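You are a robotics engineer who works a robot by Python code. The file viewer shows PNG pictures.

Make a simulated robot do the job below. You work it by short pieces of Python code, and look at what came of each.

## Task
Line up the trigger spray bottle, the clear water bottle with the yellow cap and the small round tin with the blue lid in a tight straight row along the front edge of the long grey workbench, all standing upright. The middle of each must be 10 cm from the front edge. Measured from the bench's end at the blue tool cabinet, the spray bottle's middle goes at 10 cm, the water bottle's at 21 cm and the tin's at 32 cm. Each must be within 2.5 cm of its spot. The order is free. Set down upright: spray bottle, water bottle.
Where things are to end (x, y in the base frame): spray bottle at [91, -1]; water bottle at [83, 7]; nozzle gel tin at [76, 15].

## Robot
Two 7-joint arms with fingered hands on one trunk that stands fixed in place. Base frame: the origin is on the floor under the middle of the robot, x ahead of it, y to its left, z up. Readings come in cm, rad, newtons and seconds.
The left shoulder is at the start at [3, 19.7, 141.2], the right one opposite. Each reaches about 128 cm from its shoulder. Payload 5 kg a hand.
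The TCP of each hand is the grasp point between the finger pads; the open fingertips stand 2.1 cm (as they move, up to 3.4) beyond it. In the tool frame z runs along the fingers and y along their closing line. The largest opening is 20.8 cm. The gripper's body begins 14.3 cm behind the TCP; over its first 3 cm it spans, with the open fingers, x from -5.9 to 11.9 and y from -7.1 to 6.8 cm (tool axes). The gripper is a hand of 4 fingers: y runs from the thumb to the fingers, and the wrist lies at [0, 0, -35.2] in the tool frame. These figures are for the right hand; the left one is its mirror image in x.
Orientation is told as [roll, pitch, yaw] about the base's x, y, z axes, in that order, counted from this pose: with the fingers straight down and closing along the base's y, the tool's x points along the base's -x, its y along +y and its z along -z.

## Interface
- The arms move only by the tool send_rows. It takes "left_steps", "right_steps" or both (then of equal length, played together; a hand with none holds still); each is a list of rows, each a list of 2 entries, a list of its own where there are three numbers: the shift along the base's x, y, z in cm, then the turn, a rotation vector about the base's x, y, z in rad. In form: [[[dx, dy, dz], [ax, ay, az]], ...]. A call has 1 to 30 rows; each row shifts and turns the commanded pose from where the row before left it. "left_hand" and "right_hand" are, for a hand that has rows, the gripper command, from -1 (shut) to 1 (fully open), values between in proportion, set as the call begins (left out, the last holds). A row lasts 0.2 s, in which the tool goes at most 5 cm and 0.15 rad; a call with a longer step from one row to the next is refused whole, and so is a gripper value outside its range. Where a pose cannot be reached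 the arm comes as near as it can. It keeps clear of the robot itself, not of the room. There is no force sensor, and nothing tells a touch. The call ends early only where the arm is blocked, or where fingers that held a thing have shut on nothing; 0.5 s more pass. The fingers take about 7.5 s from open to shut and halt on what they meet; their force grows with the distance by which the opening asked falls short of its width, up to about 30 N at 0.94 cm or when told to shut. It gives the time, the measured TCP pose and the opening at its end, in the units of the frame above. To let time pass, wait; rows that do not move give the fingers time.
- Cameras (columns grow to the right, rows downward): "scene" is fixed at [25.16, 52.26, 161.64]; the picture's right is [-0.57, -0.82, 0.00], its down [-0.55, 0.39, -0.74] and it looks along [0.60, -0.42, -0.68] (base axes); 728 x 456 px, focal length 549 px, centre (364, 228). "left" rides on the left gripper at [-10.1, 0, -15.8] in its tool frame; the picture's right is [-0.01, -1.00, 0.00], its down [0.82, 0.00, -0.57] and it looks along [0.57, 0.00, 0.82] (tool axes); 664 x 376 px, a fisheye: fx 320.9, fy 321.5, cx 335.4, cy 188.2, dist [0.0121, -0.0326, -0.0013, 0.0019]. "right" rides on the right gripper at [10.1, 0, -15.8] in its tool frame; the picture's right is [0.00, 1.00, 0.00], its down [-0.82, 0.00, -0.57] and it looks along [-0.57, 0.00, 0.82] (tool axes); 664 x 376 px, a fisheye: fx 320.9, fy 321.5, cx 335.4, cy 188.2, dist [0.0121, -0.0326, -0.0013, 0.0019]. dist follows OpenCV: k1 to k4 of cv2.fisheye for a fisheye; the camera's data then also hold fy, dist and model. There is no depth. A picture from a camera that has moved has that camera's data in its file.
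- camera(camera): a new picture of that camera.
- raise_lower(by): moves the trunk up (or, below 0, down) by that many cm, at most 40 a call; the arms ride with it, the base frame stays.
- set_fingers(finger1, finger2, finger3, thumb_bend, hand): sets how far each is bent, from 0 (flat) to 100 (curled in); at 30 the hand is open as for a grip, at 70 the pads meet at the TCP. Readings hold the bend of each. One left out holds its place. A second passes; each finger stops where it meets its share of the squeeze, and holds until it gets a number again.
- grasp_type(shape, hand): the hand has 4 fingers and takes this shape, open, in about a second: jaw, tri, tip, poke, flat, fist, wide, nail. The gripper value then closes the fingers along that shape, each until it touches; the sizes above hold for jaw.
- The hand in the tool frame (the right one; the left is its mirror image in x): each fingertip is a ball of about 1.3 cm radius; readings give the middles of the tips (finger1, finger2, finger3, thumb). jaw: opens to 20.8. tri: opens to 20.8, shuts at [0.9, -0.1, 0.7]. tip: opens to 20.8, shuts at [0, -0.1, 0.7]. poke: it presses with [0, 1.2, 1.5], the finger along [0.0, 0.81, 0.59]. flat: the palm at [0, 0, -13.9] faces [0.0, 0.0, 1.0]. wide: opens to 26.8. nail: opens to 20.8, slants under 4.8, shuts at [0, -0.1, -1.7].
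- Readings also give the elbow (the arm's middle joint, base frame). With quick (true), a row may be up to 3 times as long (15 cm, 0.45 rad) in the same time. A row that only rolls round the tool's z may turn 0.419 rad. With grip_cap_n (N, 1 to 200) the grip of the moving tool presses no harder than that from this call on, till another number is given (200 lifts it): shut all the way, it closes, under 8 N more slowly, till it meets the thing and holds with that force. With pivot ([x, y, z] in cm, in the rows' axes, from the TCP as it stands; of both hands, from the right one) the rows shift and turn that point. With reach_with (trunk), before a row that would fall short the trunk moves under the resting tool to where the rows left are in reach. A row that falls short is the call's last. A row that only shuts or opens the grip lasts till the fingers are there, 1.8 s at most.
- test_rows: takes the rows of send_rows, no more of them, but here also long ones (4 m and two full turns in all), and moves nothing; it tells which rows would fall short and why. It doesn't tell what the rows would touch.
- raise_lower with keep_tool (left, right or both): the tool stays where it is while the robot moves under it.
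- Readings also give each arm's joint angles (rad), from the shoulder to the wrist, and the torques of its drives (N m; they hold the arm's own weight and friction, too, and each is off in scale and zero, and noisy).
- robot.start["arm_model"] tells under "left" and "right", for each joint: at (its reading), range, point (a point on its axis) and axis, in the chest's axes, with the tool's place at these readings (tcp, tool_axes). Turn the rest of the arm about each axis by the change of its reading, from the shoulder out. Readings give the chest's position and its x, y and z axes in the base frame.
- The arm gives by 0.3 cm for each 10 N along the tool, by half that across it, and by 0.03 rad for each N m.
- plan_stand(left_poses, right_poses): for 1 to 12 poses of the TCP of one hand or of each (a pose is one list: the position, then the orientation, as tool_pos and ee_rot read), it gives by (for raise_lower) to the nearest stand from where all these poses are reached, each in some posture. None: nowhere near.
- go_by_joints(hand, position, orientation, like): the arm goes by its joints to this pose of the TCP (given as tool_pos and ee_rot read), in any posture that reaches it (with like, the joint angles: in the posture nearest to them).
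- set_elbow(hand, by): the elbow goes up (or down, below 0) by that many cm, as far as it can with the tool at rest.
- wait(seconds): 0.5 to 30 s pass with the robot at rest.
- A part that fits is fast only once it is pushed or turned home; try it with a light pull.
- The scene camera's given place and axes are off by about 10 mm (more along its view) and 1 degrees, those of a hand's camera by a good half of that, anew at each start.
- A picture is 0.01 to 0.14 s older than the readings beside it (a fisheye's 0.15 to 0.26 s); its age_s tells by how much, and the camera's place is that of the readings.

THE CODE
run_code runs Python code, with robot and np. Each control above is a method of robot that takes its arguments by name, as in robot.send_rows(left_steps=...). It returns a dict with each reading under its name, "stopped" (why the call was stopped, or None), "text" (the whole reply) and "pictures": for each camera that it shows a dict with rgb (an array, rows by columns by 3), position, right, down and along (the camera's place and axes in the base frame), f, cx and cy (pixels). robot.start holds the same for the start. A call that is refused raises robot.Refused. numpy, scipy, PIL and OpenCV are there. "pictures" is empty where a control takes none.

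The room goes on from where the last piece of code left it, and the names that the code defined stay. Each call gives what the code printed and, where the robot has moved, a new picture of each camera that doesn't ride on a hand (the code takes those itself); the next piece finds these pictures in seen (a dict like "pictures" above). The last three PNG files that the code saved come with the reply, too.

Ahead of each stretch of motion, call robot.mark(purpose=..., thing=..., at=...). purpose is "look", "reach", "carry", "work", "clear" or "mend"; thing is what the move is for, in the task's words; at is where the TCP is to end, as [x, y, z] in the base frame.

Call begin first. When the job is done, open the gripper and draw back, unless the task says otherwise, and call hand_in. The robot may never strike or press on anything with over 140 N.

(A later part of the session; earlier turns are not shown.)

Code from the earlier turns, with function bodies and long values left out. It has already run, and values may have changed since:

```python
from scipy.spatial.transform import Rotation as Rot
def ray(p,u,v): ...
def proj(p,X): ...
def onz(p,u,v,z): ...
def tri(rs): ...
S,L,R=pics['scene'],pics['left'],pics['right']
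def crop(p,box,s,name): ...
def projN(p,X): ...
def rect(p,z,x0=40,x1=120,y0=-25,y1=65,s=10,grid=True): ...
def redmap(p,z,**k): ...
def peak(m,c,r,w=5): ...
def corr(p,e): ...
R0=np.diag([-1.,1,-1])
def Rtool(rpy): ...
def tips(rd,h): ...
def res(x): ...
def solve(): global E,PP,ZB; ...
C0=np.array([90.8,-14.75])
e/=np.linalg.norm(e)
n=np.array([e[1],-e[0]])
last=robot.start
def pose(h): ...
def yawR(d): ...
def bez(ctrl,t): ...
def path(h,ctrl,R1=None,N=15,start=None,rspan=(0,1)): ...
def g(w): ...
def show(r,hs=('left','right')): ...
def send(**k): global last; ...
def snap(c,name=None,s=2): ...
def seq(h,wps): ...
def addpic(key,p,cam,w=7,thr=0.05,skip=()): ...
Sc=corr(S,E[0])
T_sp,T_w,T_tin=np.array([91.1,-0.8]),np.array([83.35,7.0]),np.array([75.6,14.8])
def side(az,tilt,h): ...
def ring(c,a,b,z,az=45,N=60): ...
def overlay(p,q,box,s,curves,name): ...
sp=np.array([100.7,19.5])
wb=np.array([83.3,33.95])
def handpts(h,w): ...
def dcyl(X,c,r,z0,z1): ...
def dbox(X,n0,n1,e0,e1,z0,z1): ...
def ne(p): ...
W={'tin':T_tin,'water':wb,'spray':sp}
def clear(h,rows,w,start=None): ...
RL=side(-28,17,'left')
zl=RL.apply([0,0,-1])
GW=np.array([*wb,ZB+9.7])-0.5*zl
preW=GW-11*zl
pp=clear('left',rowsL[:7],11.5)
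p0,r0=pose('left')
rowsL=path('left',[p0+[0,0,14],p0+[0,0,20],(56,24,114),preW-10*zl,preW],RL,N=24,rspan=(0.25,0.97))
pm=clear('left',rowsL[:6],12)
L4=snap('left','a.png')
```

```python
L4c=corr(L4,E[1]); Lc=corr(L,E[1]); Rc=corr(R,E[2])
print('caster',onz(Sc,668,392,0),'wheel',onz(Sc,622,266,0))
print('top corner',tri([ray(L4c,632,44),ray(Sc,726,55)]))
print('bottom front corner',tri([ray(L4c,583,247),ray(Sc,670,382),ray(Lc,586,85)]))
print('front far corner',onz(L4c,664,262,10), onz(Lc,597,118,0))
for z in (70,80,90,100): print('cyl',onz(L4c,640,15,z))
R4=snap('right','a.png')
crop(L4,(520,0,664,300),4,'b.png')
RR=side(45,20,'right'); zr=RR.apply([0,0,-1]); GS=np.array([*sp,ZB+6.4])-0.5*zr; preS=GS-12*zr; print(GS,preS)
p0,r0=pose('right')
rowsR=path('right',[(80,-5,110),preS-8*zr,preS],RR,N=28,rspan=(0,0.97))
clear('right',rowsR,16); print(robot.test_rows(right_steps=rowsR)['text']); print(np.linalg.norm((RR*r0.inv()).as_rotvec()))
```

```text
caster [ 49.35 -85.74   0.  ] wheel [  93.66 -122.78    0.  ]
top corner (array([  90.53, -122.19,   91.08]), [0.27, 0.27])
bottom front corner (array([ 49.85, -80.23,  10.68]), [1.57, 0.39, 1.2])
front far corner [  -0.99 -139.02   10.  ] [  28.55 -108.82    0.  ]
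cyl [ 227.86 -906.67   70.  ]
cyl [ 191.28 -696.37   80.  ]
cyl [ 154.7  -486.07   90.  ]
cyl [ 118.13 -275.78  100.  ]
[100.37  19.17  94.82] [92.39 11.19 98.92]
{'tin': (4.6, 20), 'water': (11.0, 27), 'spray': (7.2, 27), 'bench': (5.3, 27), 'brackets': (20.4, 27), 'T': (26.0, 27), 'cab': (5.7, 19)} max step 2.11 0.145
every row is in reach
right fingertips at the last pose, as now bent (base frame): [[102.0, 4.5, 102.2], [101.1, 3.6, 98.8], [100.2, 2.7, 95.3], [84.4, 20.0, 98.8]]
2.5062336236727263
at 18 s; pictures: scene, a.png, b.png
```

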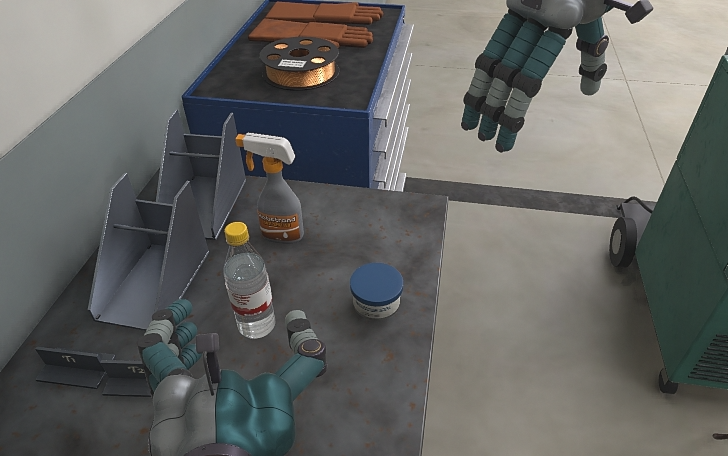

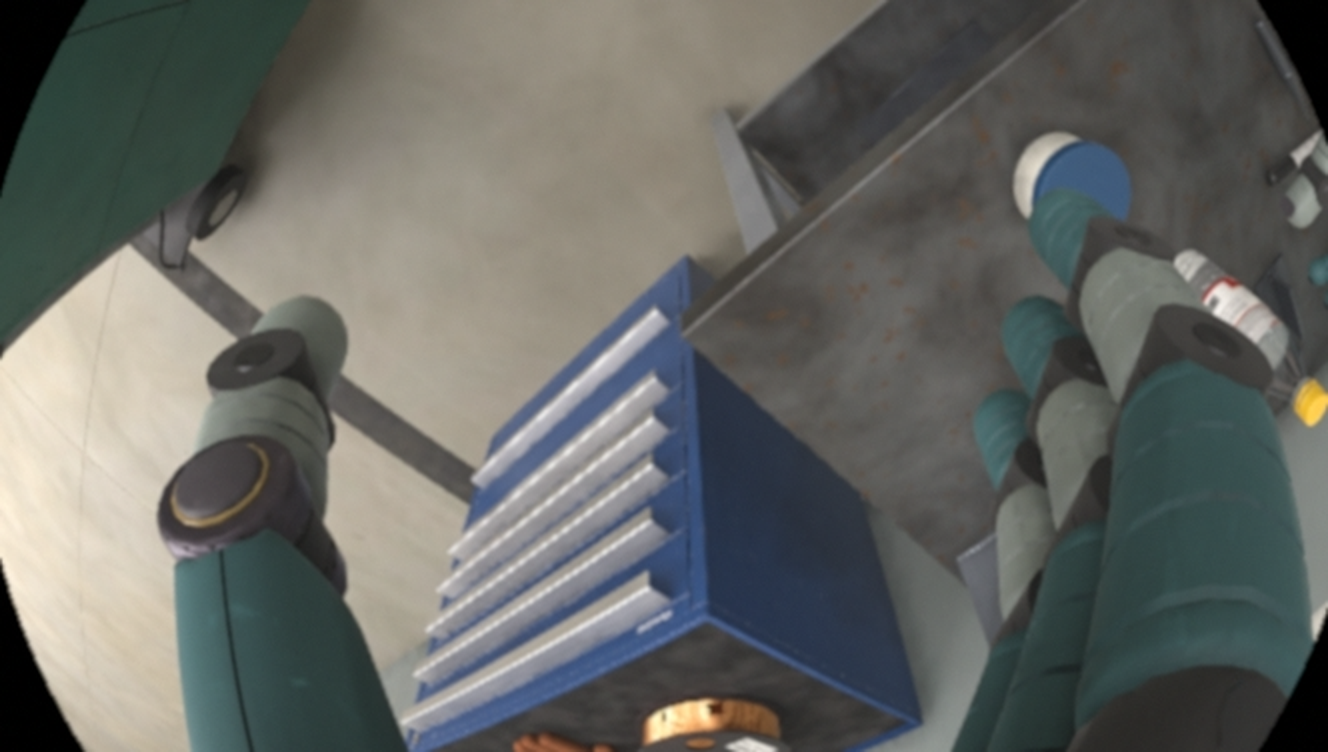

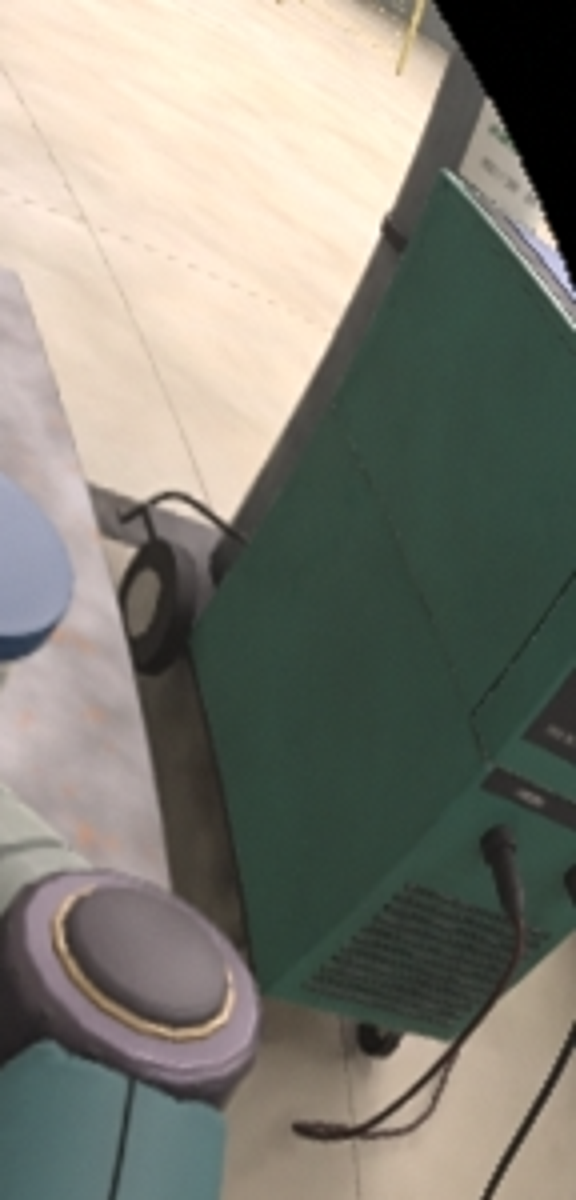

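```python
cc=tri([ray(Sc,371,110),ray(Rc,353,306)]); print('cabinet corner',cc,ne(cc[0]))
assert ne(cc[0])[1]<-3 and cc[0][2]<103
rowsR=path('right',[(81,-5,117),preS-6*zr+[0,0,3],preS],RR,N=28,rspan=(0,0.97))
clear('right',rowsR,14); t=robot.test_rows(right_steps=rowsR)['text']; print(t); assert t.startswith('every')
robot.mark(purpose='reach',thing='trigger spray bottle',at=[round(float(v),1) for v in GS])
send(right_steps=rowsR,right_hand=g(10))
R5=snap('right','a.png'); S5=snap('scene','b.png')
```

```text
cabinet corner (array([115.61, -12.62,  97.75]), [0.25, 0.25]) (np.float64(19.062829413024854), np.float64(-16.02521384385749))
{'tin': (5.2, 27), 'water': (11.4, 27), 'spray': (6.4, 27), 'bench': (5.3, 27), 'brackets': (20.4, 27), 'T': (26.7, 27), 'cab': (6.1, 20)} max step 2.15 0.145
every row is in reach
right fingertips at the last pose, as now bent (base frame): [[102.0, 4.5, 102.2], [101.1, 3.6, 98.7], [100.2, 2.7, 95.3], [84.4, 20.0, 98.8]]
t 25.1 stopped None
right tool_pos [92.4, 11.22, 99.0]
right ee_rot [0.006, 1.215, -2.354]
right width 9.93
right bend [51.0, 51.0, 51.0, 51.0]
right fingertips [[3.72, 6.24, 0.73], [0.02, 6.17, 0.8], [-3.77, 6.21, 0.82], [-0.06, -6.48, 0.61]]
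right joint angles [0.812, 1.852, 1.234, 1.531, 0.775, -0.29, -1.285]
right joint torques [-20.93, -35.42, 23.73, 12.74, -0.91, 4.74, 0.29]
right elbow [37.39, -43.22, 116.9]
at 25 s; pictures: scene, a.png, b.png
```

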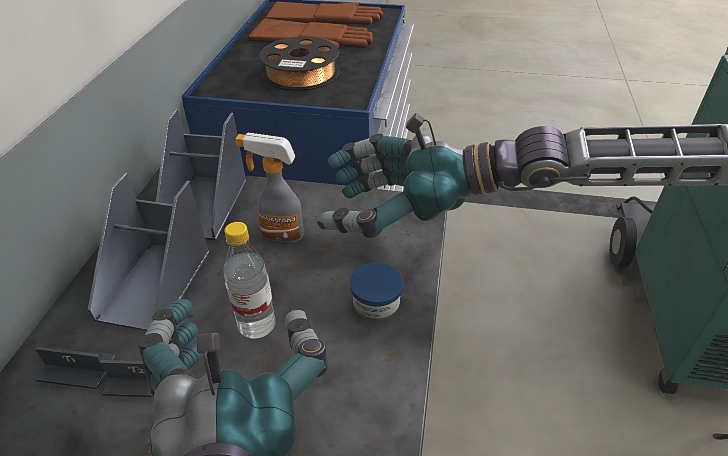

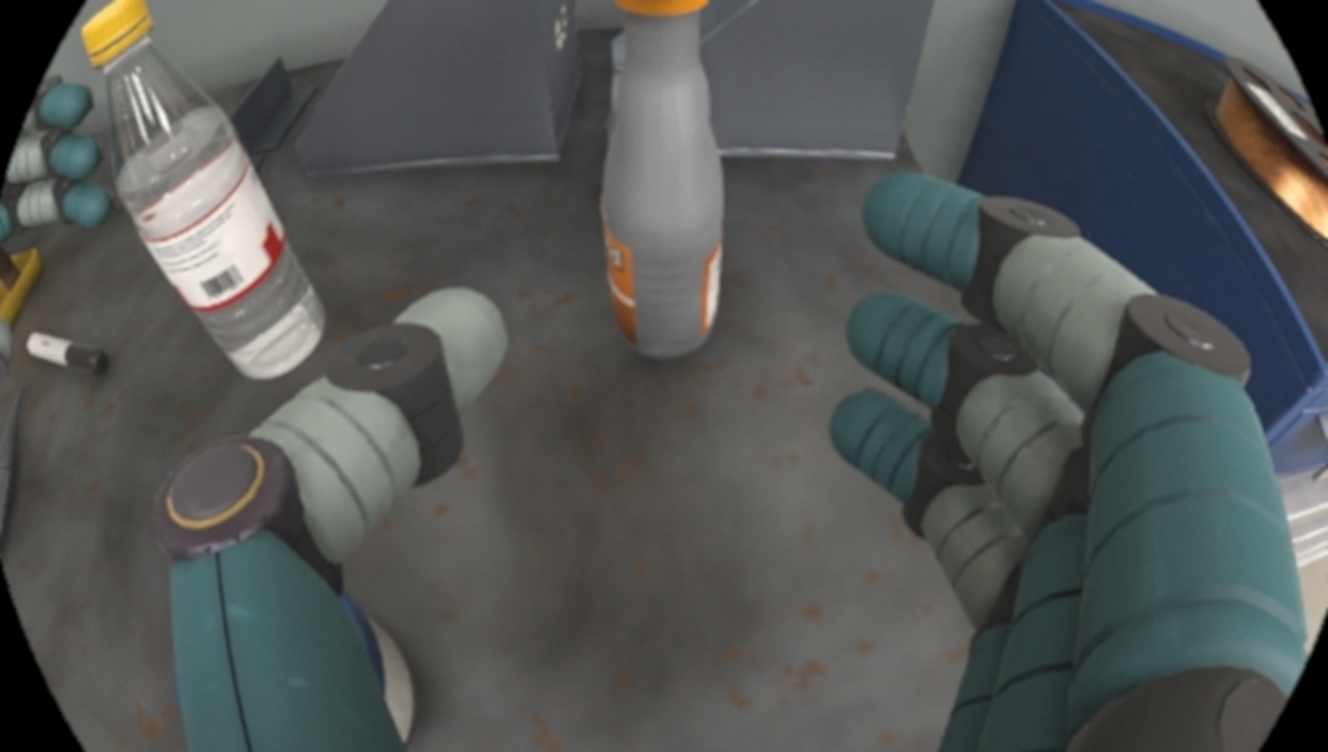

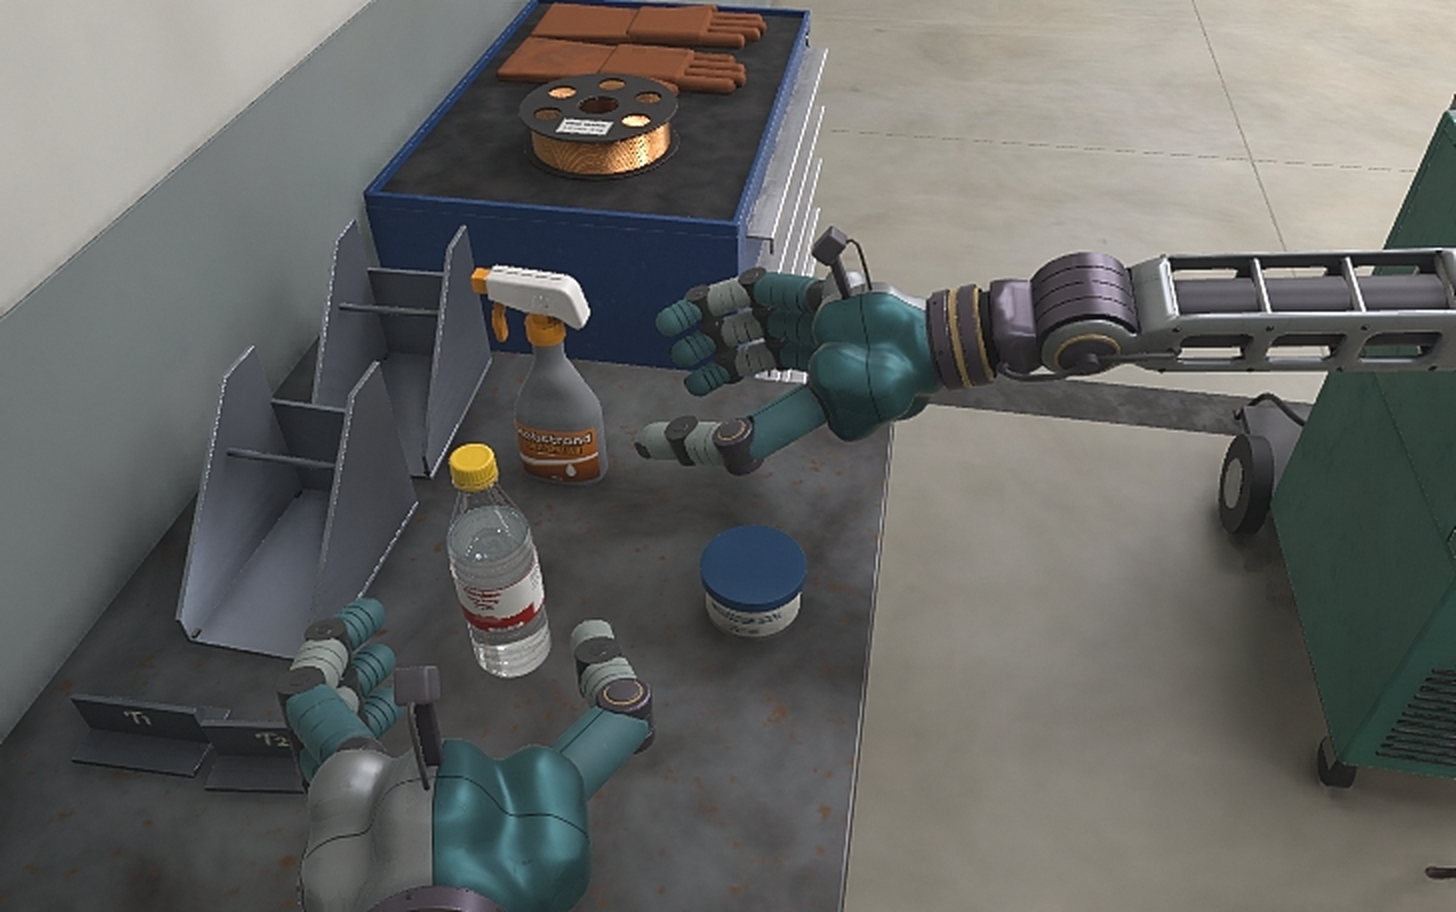

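```python
o5=addpic('R5',R5,'right'); print([(a[0],int(a[1]),int(a[2]),a[3]) for a in o5])
o4=addpic('L4',L4,'left'); print([(a[0],int(a[1]),int(a[2]),a[3]) for a in o4])
R5c=corr(R5,E[2])
cur=lambda:[ring(sp,4.25,2.4,ZB),ring(sp,4.25,2.4,ZB+8),ring(sp,1.7,1.7,ZB+16),ring(wb,3.05,3.05,ZB),ring(wb,3.05,3.05,ZB+14),ring(wb,1.55,1.55,ZB+19.5)]
overlay(R5,R5c,(30,0,400,200),4,cur(),'a.png'); overlay(L4,L4c,(250,0,420,200),4,cur(),'b.png')
print('collar',tri([ray(R5c,331,-6),ray(Sc,273,165)]))
```

```text
[(0, -4, 4, 0.31), (3, 7, -6, 0.01), (8, -7, 3, 0.13), (9, -7, 3, 0.07), (11, -3, 7, 0.08), (12, 0, -6, 0.04), (13, -7, 3, 0.1), (14, -3, -2, 0.21), (15, -1, -4, 0.17), (20, -2, -2, 0.22), (21, -2, -2, 0.17), (24, -7, -6, 0.12), (25, -7, 0, 0.14), (26, -7, 1, 0.03)]
[(0, -7, 7, 0.02), (1, -3, 1, 0.16), (2, -2, 3, 0.19), (3, 7, -1, 0.01), (4, -2, 5, 0.06), (5, -4, 0, 0.1), (6, -3, 0, 0.07), (7, -7, 7, 0.07), (8, 1, 2, 0.26), (10, -7, -7, 0.02), (11, -7, -7, -0.01), (13, -1, 1, 0.19), (14, -4, 2, 0.09), (15, -4, 2, 0.08), (16, -5, 1, 0.09), (17, -4, 1, 0.05), (18, -6, 2, 0.04), (19, -7, 1, 0.07), (20, -4, 0, 0.05), (21, -3, 1, 0.07), (22, -7, 7, -0.0), (23, -7, 1, 0.02), (24, -5, 0, 0.04), (25, -1, 2, 0.2), (26, -7, 7, 0.08)]
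collar (array([100.15,  19.76, 105.26]), [0.11, 0.11])
at 25 s; pictures: a.png, b.png
```

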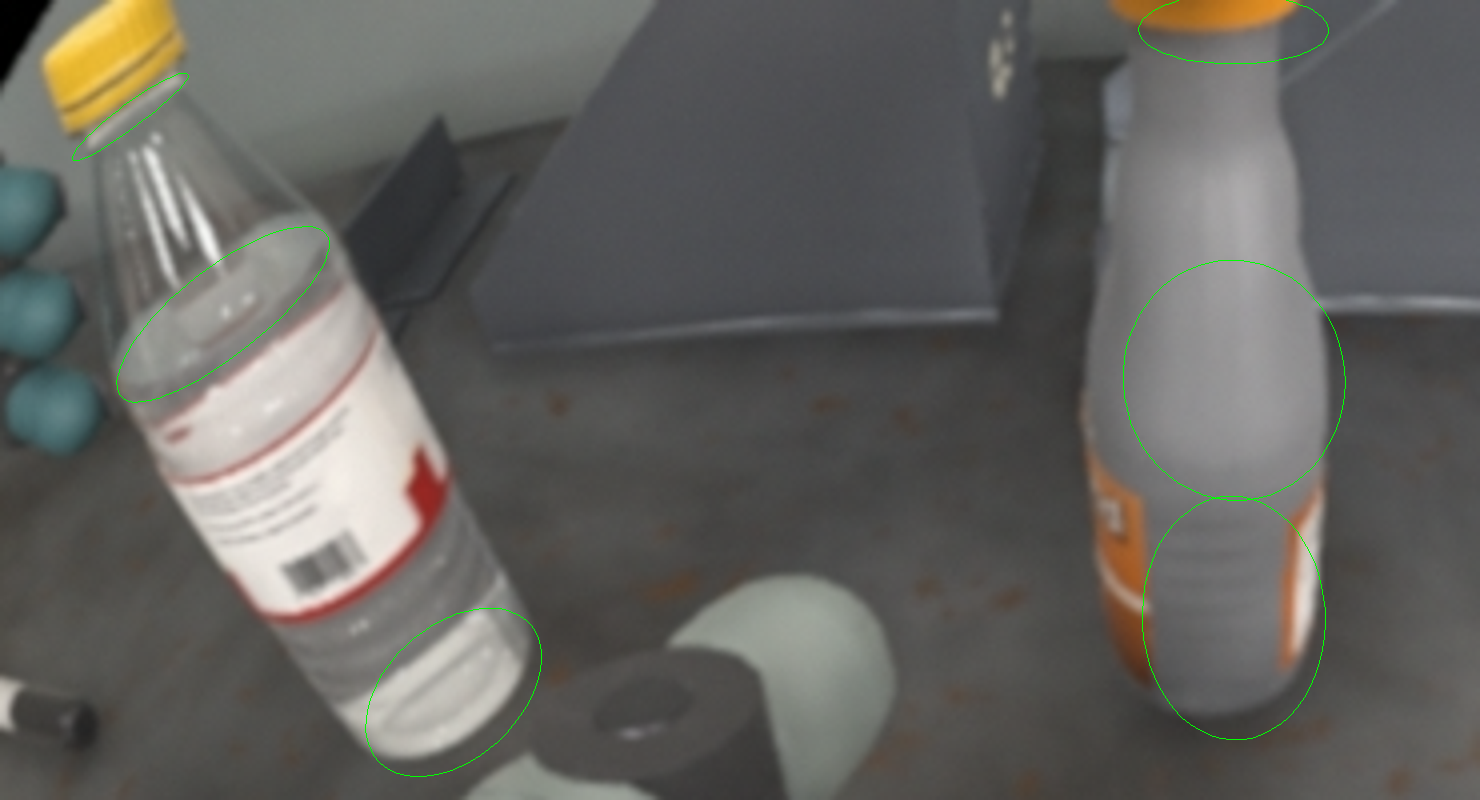

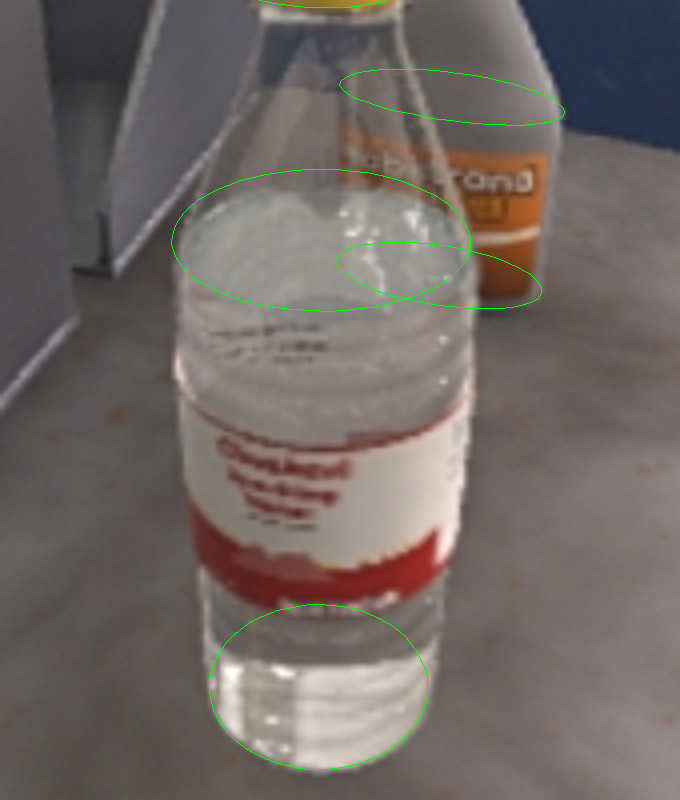

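```python
sp=np.array([100.35,19.8]); W['spray']=sp
GS=np.array([*sp,ZB+6.2])-0.5*zr
rows=path('right',[GS],RR,N=8); clear('right',rows,9)
robot.mark(purpose='reach',thing='trigger spray bottle',at=[round(float(v),1) for v in GS])
send(right_steps=rows,right_hand=g(8.3))
send(right_steps=[[[0,0,0],[0,0,0]]],right_hand=g(2.5),grip_cap_n=18)
R6=snap('right','a.png'); S6=snap('scene'); crop(S6,(200,100,440,330),4,'b.png')
```

```text
{'tin': (4.0, 7), 'water': (7.2, 7), 'spray': (1.5, 4), 'bench': (1.0, 7), 'brackets': (9.2, 7), 'T': (20.9, 7), 'cab': (7.8, 0)} max step 2.31 0.001
t 27.7 stopped None
right tool_pos [99.94, 19.33, 94.65]
right ee_rot [-0.008, 1.224, -2.364]
right width 8.28
right bend [54.0, 54.0, 54.0, 54.0]
right fingertips [[3.73, 5.42, 0.8], [0.0, 5.37, 0.8], [-3.76, 5.38, 0.81], [0.01, -5.73, 0.59]]
right joint angles [0.522, 1.873, 1.152, 1.14, 0.862, -0.093, -1.246]
right joint torques [-24.31, -45.29, 22.23, 10.36, -0.59, 5.02, 0.18]
right elbow [44.12, -32.41, 119.66]
t 29.2 stopped None
right tool_pos [99.94, 19.38, 94.65]
right ee_rot [-0.001, 1.224, -2.361]
right width 4.53
right bend [63.0, 61.0, 61.0, 61.0]
right fingertips [[3.73, 3.32, 0.78], [0.06, 3.59, 0.89], [-3.65, 3.64, 1.0], [-0.01, -3.7, 0.51]]
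right joint angles [0.522, 1.874, 1.154, 1.138, 0.86, -0.094, -1.248]
right joint torques [-22.94, -46.08, 21.62, 9.36, -0.61, 5.02, 0.33]
right elbow [44.12, -32.41, 119.66]
at 29 s; pictures: scene, a.png, b.png
```

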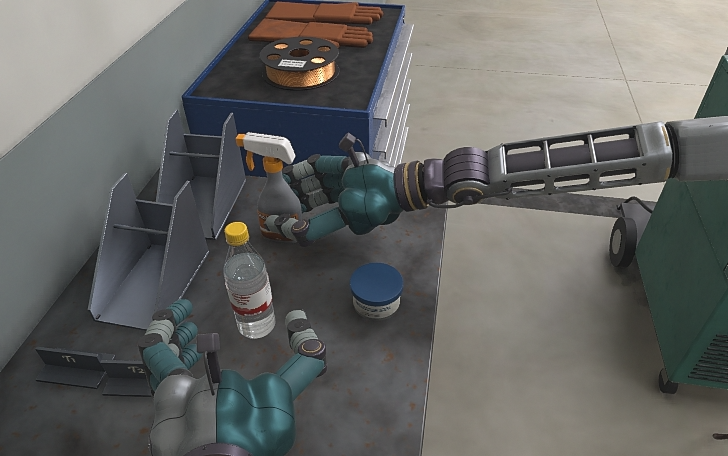

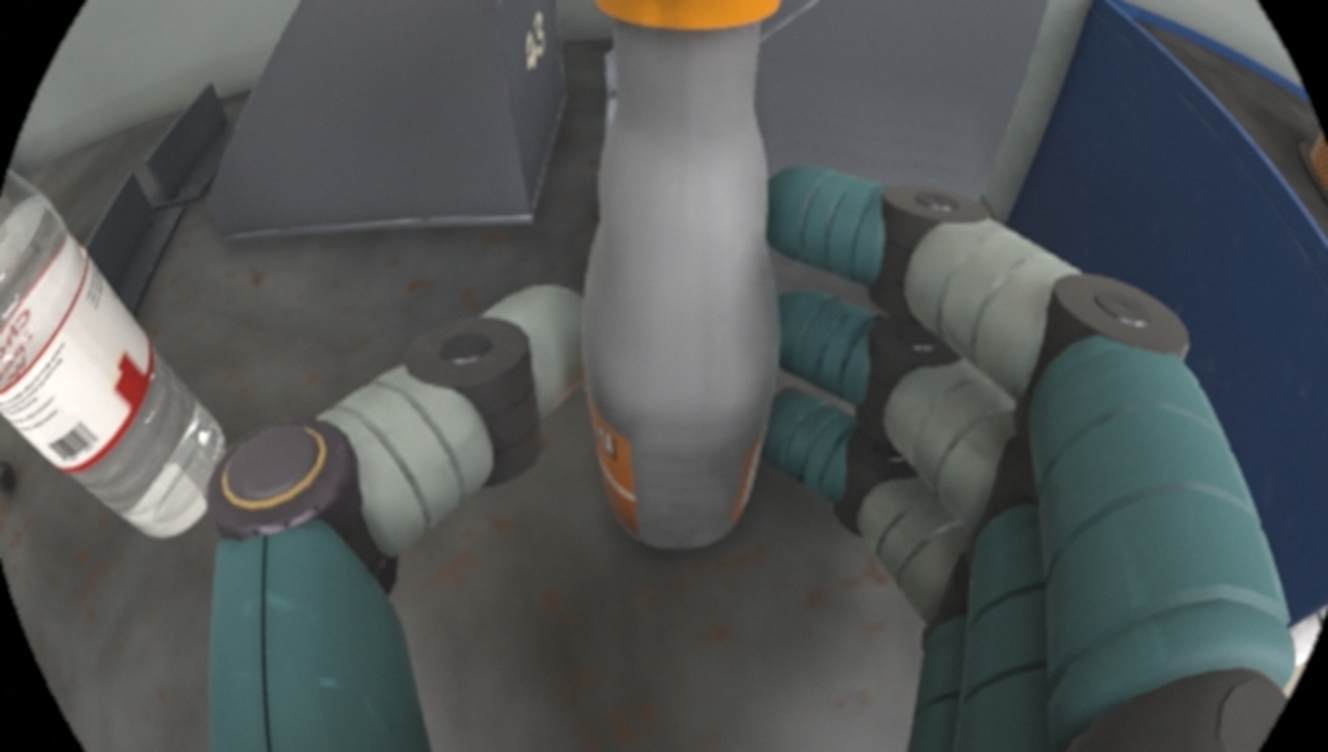

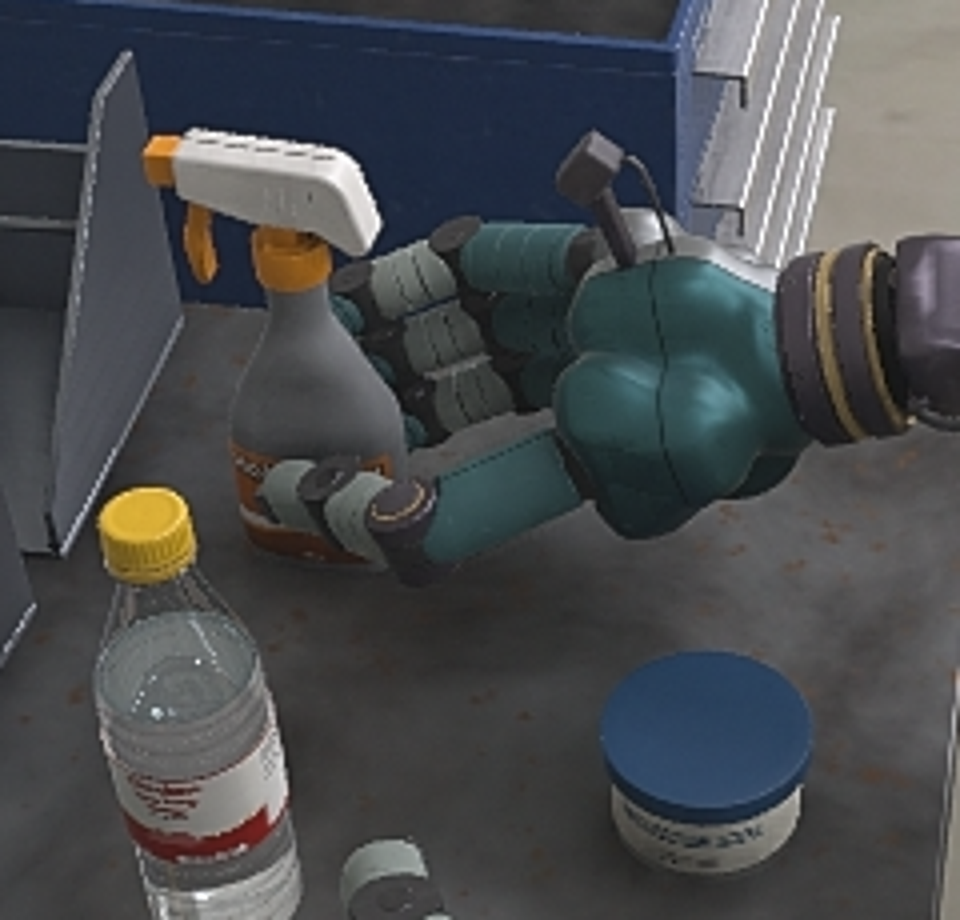

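```python
p0,r0=pose('right'); offS=sp-p0[:2]+np.array([0.1,-0.1]); zS=p0[2]
tg=np.array([*(T_sp-offS),zS+0.1])
rows=path('right',[p0+[0,0,5],p0+[-1.5,-3,5],tg+[1.5,3,5],tg+[0,0,5],tg],None,N=17); W['spray']=np.array([200,200]); clear('right',rows,5)
t=robot.test_rows(right_steps=rows)['text']; assert t.startswith('every'),t
robot.mark(purpose='carry',thing='trigger spray bottle',at=[round(float(v),1) for v in tg])
send(right_steps=rows)
W['spray']=T_sp
R7=snap('right','a.png'); S7=snap('scene')
overlay(S7,Sc,(300,80,520,290),4,[ring(T_sp,4.25,2.5,ZB),ring(T_sp,4.25,2.5,ZB+8),ring(T_sp,1.7,1.7,ZB+17)],'b.png')
```

```text
{'tin': (4.1, 0), 'water': (7.2, 0), 'spray': (198.3, 0), 'bench': (1.1, 16), 'brackets': (9.3, 0), 'T': (21.5, 0), 'cab': (0.5, 16)} max step 2.52 0.0
t 32.9 stopped None
right tool_pos [90.55, -1.2, 94.74]
right ee_rot [-0.001, 1.225, -2.358]
right width 4.42
right bend [63.0, 61.0, 61.0, 61.0]
right fingertips [[3.7, 3.18, 0.78], [0.06, 3.59, 0.89], [-3.68, 3.54, 0.9], [-0.03, -3.75, 0.55]]
right joint angles [0.916, 1.649, 0.998, 1.527, 0.93, 0.0, -1.292]
right joint torques [-22.54, -41.42, 28.13, 9.11, -0.28, 7.18, 0.23]
right elbow [34.7, -51.01, 123.29]
at 33 s; pictures: scene, a.png, b.png
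```

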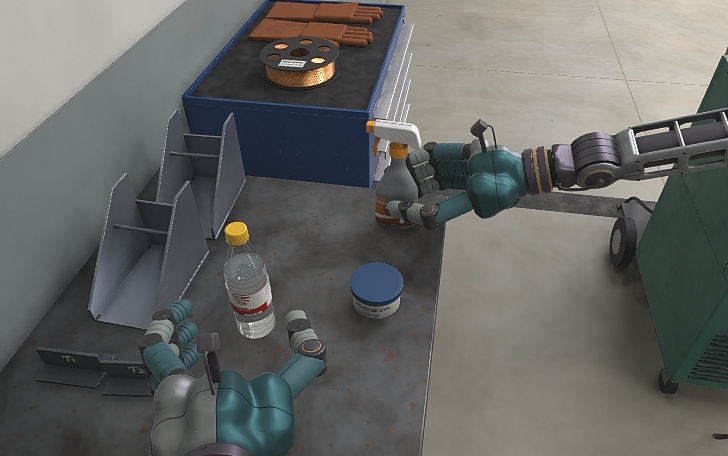

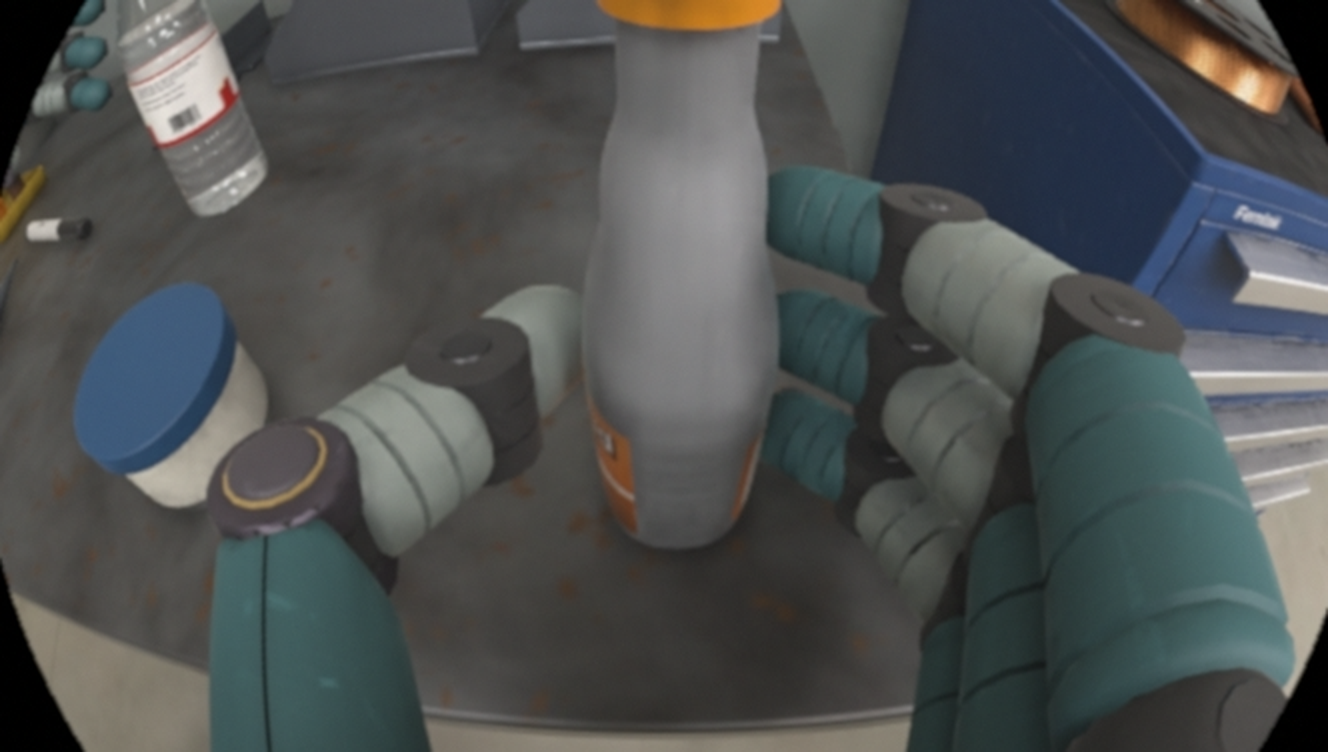

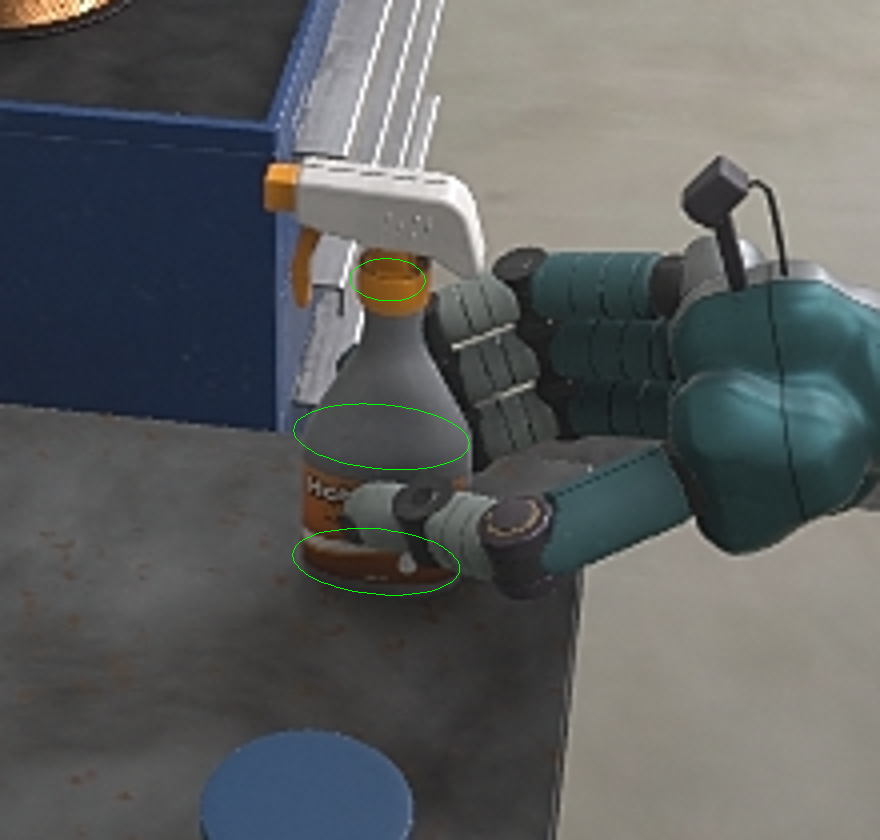

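```python
send(right_steps=[[[0.08,0.08,-0.22],[0,0,0]]])
p0,r0=pose('right'); back=np.array([80,-16,102.])
robot.mark(purpose='clear',thing='trigger spray bottle',at=back.tolist())
send(right_steps=[[[0,0,0],[0,0,0]]],right_hand=g(8.5))
assert last['right_width']>7.5
rows=path('right',[p0-9*zr,p0-14*zr,back],None,N=10); clear('right',rows,8.5)
t=robot.test_rows(right_steps=rows)['text']; assert t.startswith('every'),t
send(right_steps=rows,right_hand=g(12))
R8=snap('right','a.png'); S8=snap('scene')
overlay(S8,Sc,(300,80,520,290),4,[ring(T_sp,4.25,2.5,ZB),ring(T_sp,4.25,2.5,ZB+8),ring(T_sp,1.7,1.7,ZB+17)],'b.png')
```

```text
t 33.5 stopped None
right tool_pos [90.61, -1.07, 94.7]
right ee_rot [0.003, 1.225, -2.353]
right width 4.42
right bend [63.0, 61.0, 61.0, 61.0]
right fingertips [[3.7, 3.18, 0.78], [0.06, 3.59, 0.89], [-3.71, 3.6, 0.88], [-0.04, -3.88, 0.48]]
right joint angles [0.913, 1.651, 0.997, 1.524, 0.93, 0.0, -1.292]
right joint torques [-21.81, -38.09, 24.89, 8.57, -0.16, 5.51, 0.15]
right elbow [35.03, -50.77, 123.4]
t 35.1 stopped None
right tool_pos [90.65, -0.94, 94.51]
right ee_rot [-0.002, 1.225, -2.356]
right width 8.45
right bend [54.0, 54.0, 54.0, 54.0]
right fingertips [[3.76, 5.43, 0.72], [0.03, 5.6, 0.79], [-3.7, 5.65, 0.79], [-0.08, -5.73, 0.56]]
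right joint angles [0.911, 1.653, 0.995, 1.52, 0.93, 0.003, -1.29]
right joint torques [-20.87, -40.13, 24.19, 8.06, -0.25, 5.22, 0.15]
right elbow [35.0, -51.03, 123.25]
{'tin': (7.4, 0), 'water': (25.8, 0), 'spray': (1.3, 0), 'bench': (1.1, 0), 'brackets': (30.7, 0), 'T': (40.4, 0), 'cab': (0.6, 0)} max step 3.11 0.0
t 38.2 stopped None
right tool_pos [80.15, -15.94, 102.1]
right ee_rot [-0.003, 1.225, -2.357]
right width 11.92
right bend [47.0, 47.0, 47.0, 47.0]
right fingertips [[3.7, 7.37, 0.81], [-0.03, 7.24, 0.79], [-3.67, 7.34, 0.72], [0.03, -7.43, 0.59]]
right joint angles [1.169, 1.328, 0.922, 1.831, 0.92, 0.14, -1.175]
right joint torques [-16.76, -38.9, 23.0, 5.05, -0.26, 4.91, 0.2]
right elbow [24.6, -62.14, 135.19]
at 38 s; pictures: scene, a.png, b.png
```

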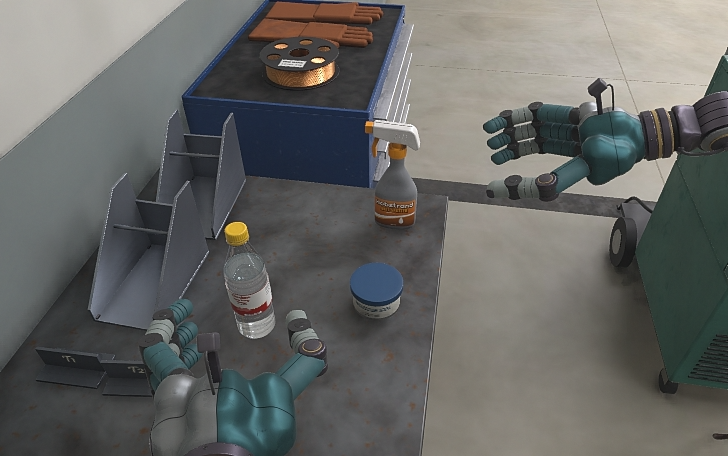

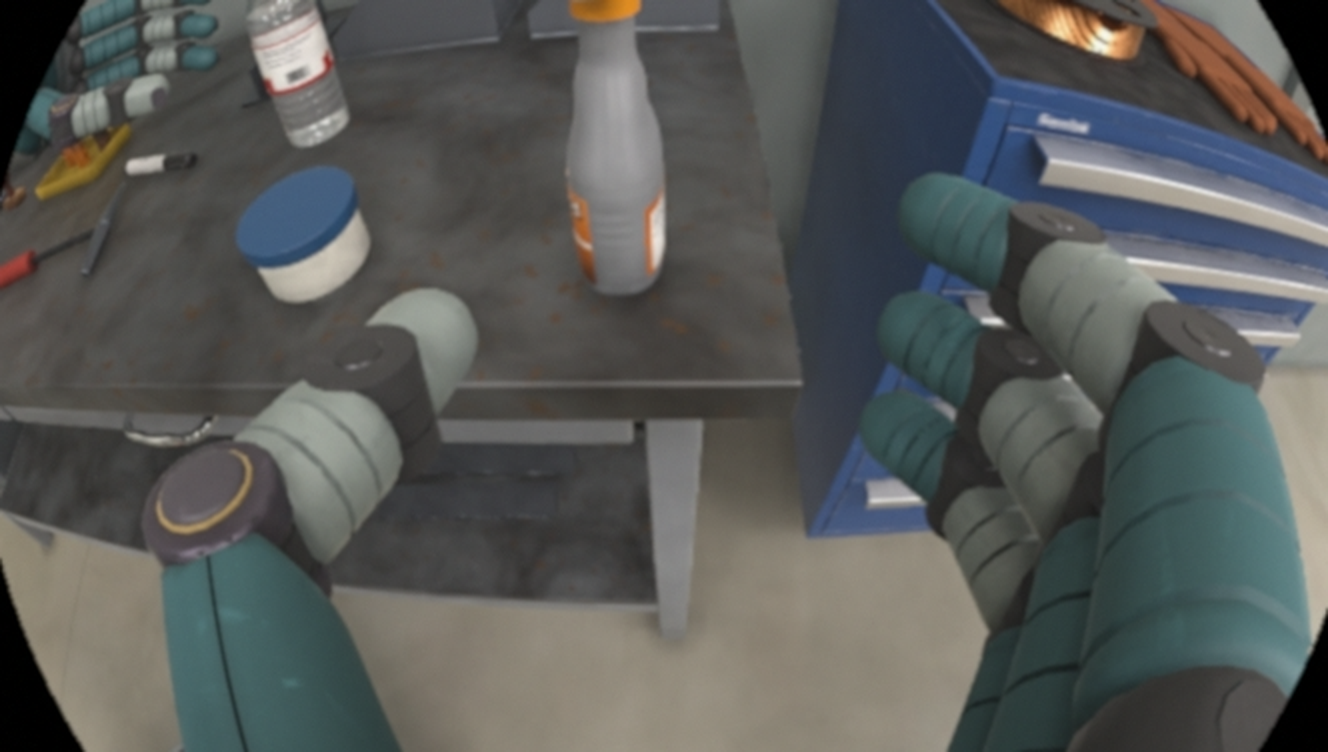

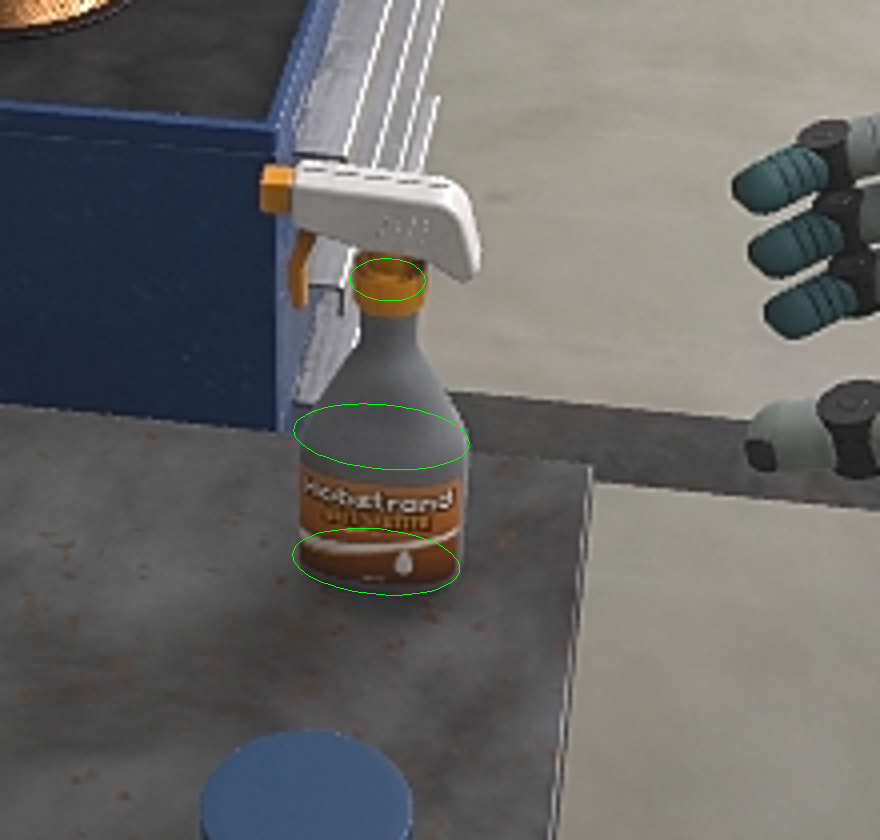

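```python
wb=np.array([83.25,33.9]); W['water']=wb
GW=np.array([*wb,ZB+9.6])-0.45*zl
rows=path('left',[GW],RL,N=8); pg=clear('left',rows,10)
tg=np.array([*(T_w-(wb-GW[:2])),GW[2]])
W['water']=np.array([200,200])
rc=path('left',[GW+[0,0,8],GW+[3,-4,10],tg+[4,7,10],tg+[0,0,8],tg],None,N=20,start=pg); clear('left',rc,6,pg)
t=robot.test_rows(left_steps=rows+rc)['text']; assert t.startswith('every'),t
robot.mark(purpose='reach',thing='clear water bottle with the yellow cap',at=[round(float(v),1) for v in GW])
send(left_steps=rows,left_hand=g(9))
send(left_steps=[[[0,0,0],[0,0,0]]],left_hand=g(3.5),grip_cap_n=17)
L9=snap('left','a.png'); S9=snap('scene'); crop(S9,(150,200,370,420),4,'b.png')
```

```text
{'tin': (7.6, 7), 'water': (1.4, 6), 'spray': (25.3, 7), 'bench': (4.4, 7), 'brackets': (4.5, 7), 'T': (0.9, 7), 'cab': (39.0, 7)} max step 2.1 0.001
{'tin': (1.8, 19), 'water': (188.4, 0), 'spray': (5.4, 19), 'bench': (4.4, 19), 'brackets': (5.1, 3), 'T': (1.8, 0), 'cab': (20.5, 19)} max step 2.88 0.0
t 40.1 stopped None
left tool_pos [82.94, 34.27, 98.0]
left ee_rot [0.007, -1.273, -0.505]
left width 8.96
left bend [53.0, 53.0, 53.0, 53.0]
left fingertips [[-3.7, 5.79, 0.87], [-0.1, 5.81, 0.86], [3.64, 5.82, 0.92], [0.05, -6.05, 0.62]]
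left joint angles [1.442, 1.574, 1.148, 1.71, -0.407, 0.082, -0.04]
left joint torques [-8.6, -29.46, 31.82, 13.24, 0.24, 0.68, -0.17]
left elbow [13.46, 63.21, 122.99]
t 41.8 stopped None
left tool_pos [83.01, 34.07, 98.0]
left ee_rot [0.009, -1.271, -0.499]
left width 5.48
left bend [60.0, 60.0, 60.0, 59.0]
left fingertips [[-3.73, 3.93, 0.75], [0.02, 4.02, 0.83], [3.72, 4.03, 0.84], [0.05, -4.25, 0.49]]
left joint angles [1.44, 1.574, 1.148, 1.712, -0.407, 0.077, -0.04]
left joint torques [-9.69, -30.16, 32.43, 12.12, 0.52, 0.6, 0.03]
left elbow [13.46, 63.21, 122.99]
at 42 s; pictures: scene, a.png, b.png
```

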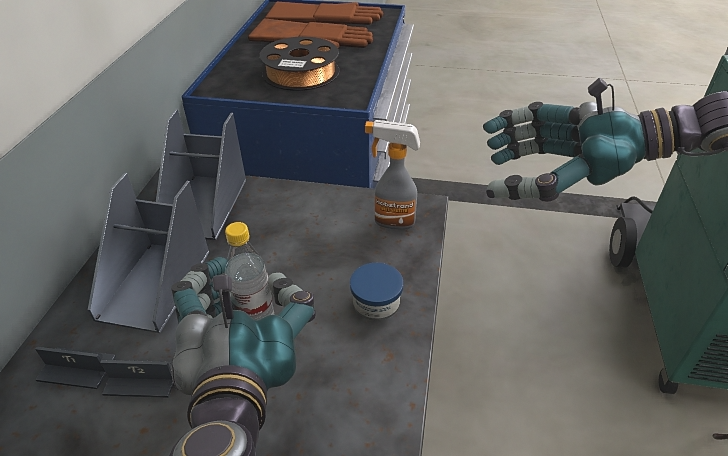

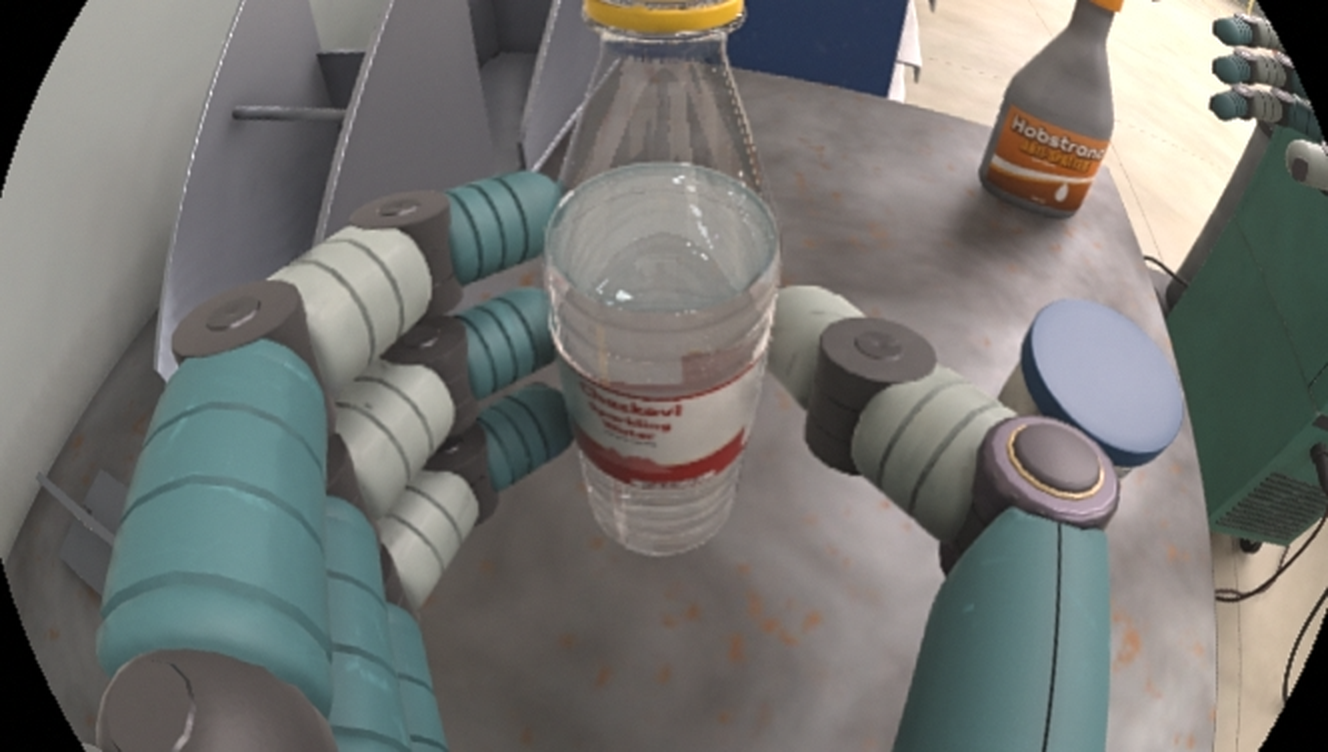

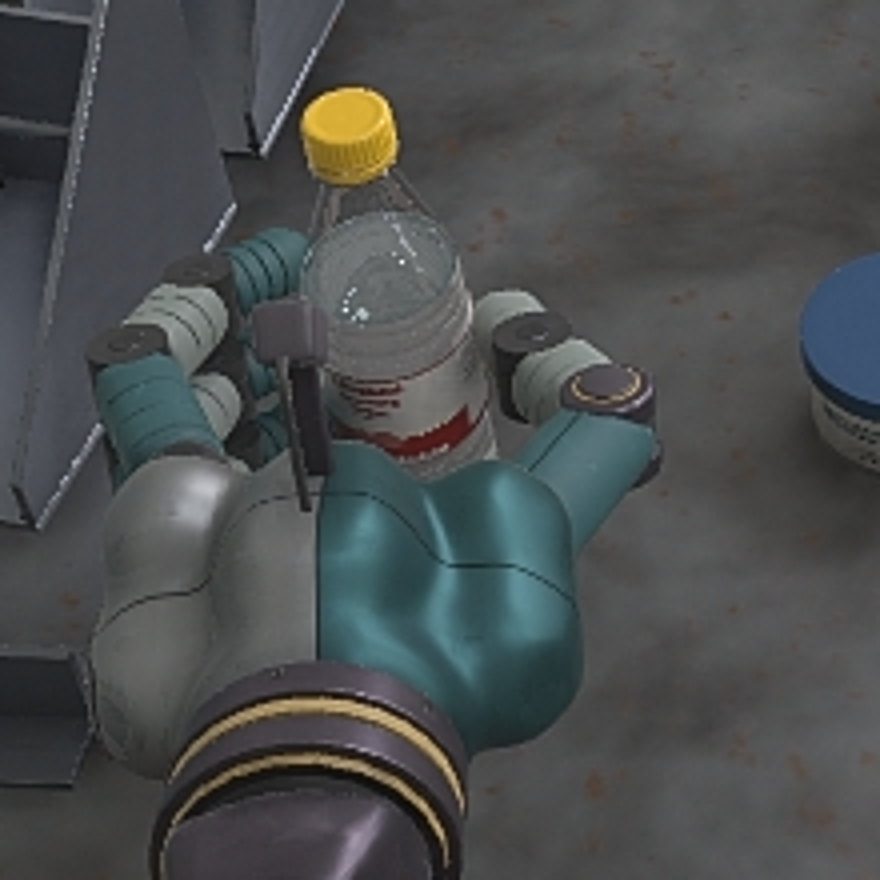

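```python
p0,r0=pose('left'); zW=p0[2]; offW=wb-p0[:2]
tg=np.array([*(T_w-offW),zW+0.3])
rc=path('left',[p0+[0,0,8],p0+[3,-4,10],tg+[4,7,10],tg+[0,0,8],tg],None,N=20); clear('left',rc,6)
P=p0+np.cumsum([a for a,b in rc],0)
print('bottle-tin gap',np.maximum(np.linalg.norm(P[:,:2]+offW-[75.9,14.7],axis=1)-7.6,P[:,2]-zW-5).min())
t=robot.test_rows(left_steps=rc)['text']; assert t.startswith('every'),t
robot.mark(purpose='carry',thing='clear water bottle with the yellow cap',at=[round(float(v),1) for v in (tg[0],tg[1],zW)])
send(left_steps=rc)
L10=snap('left','a.png'); R10=snap('right','b.png'); S10=snap('scene')
overlay(S10,Sc,(280,110,500,340),4,[ring(T_w,3.05,3.05,ZB),ring(T_w,3.05,3.05,ZB+14),ring(T_w,1.55,1.55,ZB+21.7)],'c.png')
```

```text
{'tin': (2.1, 19), 'water': (188.3, 0), 'spray': (5.3, 19), 'bench': (4.6, 0), 'brackets': (5.0, 4), 'T': (1.8, 0), 'cab': (20.3, 18)} max step 2.88 0.0
bottle-tin gap 1.9910857577864451
t 46.8 stopped None
left tool_pos [83.04, 7.29, 98.34]
left ee_rot [0.012, -1.271, -0.504]
left width 5.48
left bend [60.0, 60.0, 60.0, 59.0]
left fingertips [[-3.73, 3.93, 0.75], [0.02, 4.02, 0.83], [3.72, 4.03, 0.84], [0.05, -4.25, 0.49]]
left joint angles [1.11, 1.613, 0.949, 1.934, -0.384, -0.497, 0.016]
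left joint torques [-14.0, -25.73, 33.76, 16.82, -3.64, 0.09, -0.05]
left elbow [27.32, 57.07, 122.7]
at 47 s; pictures: scene, a.png, b.png, c.png
```

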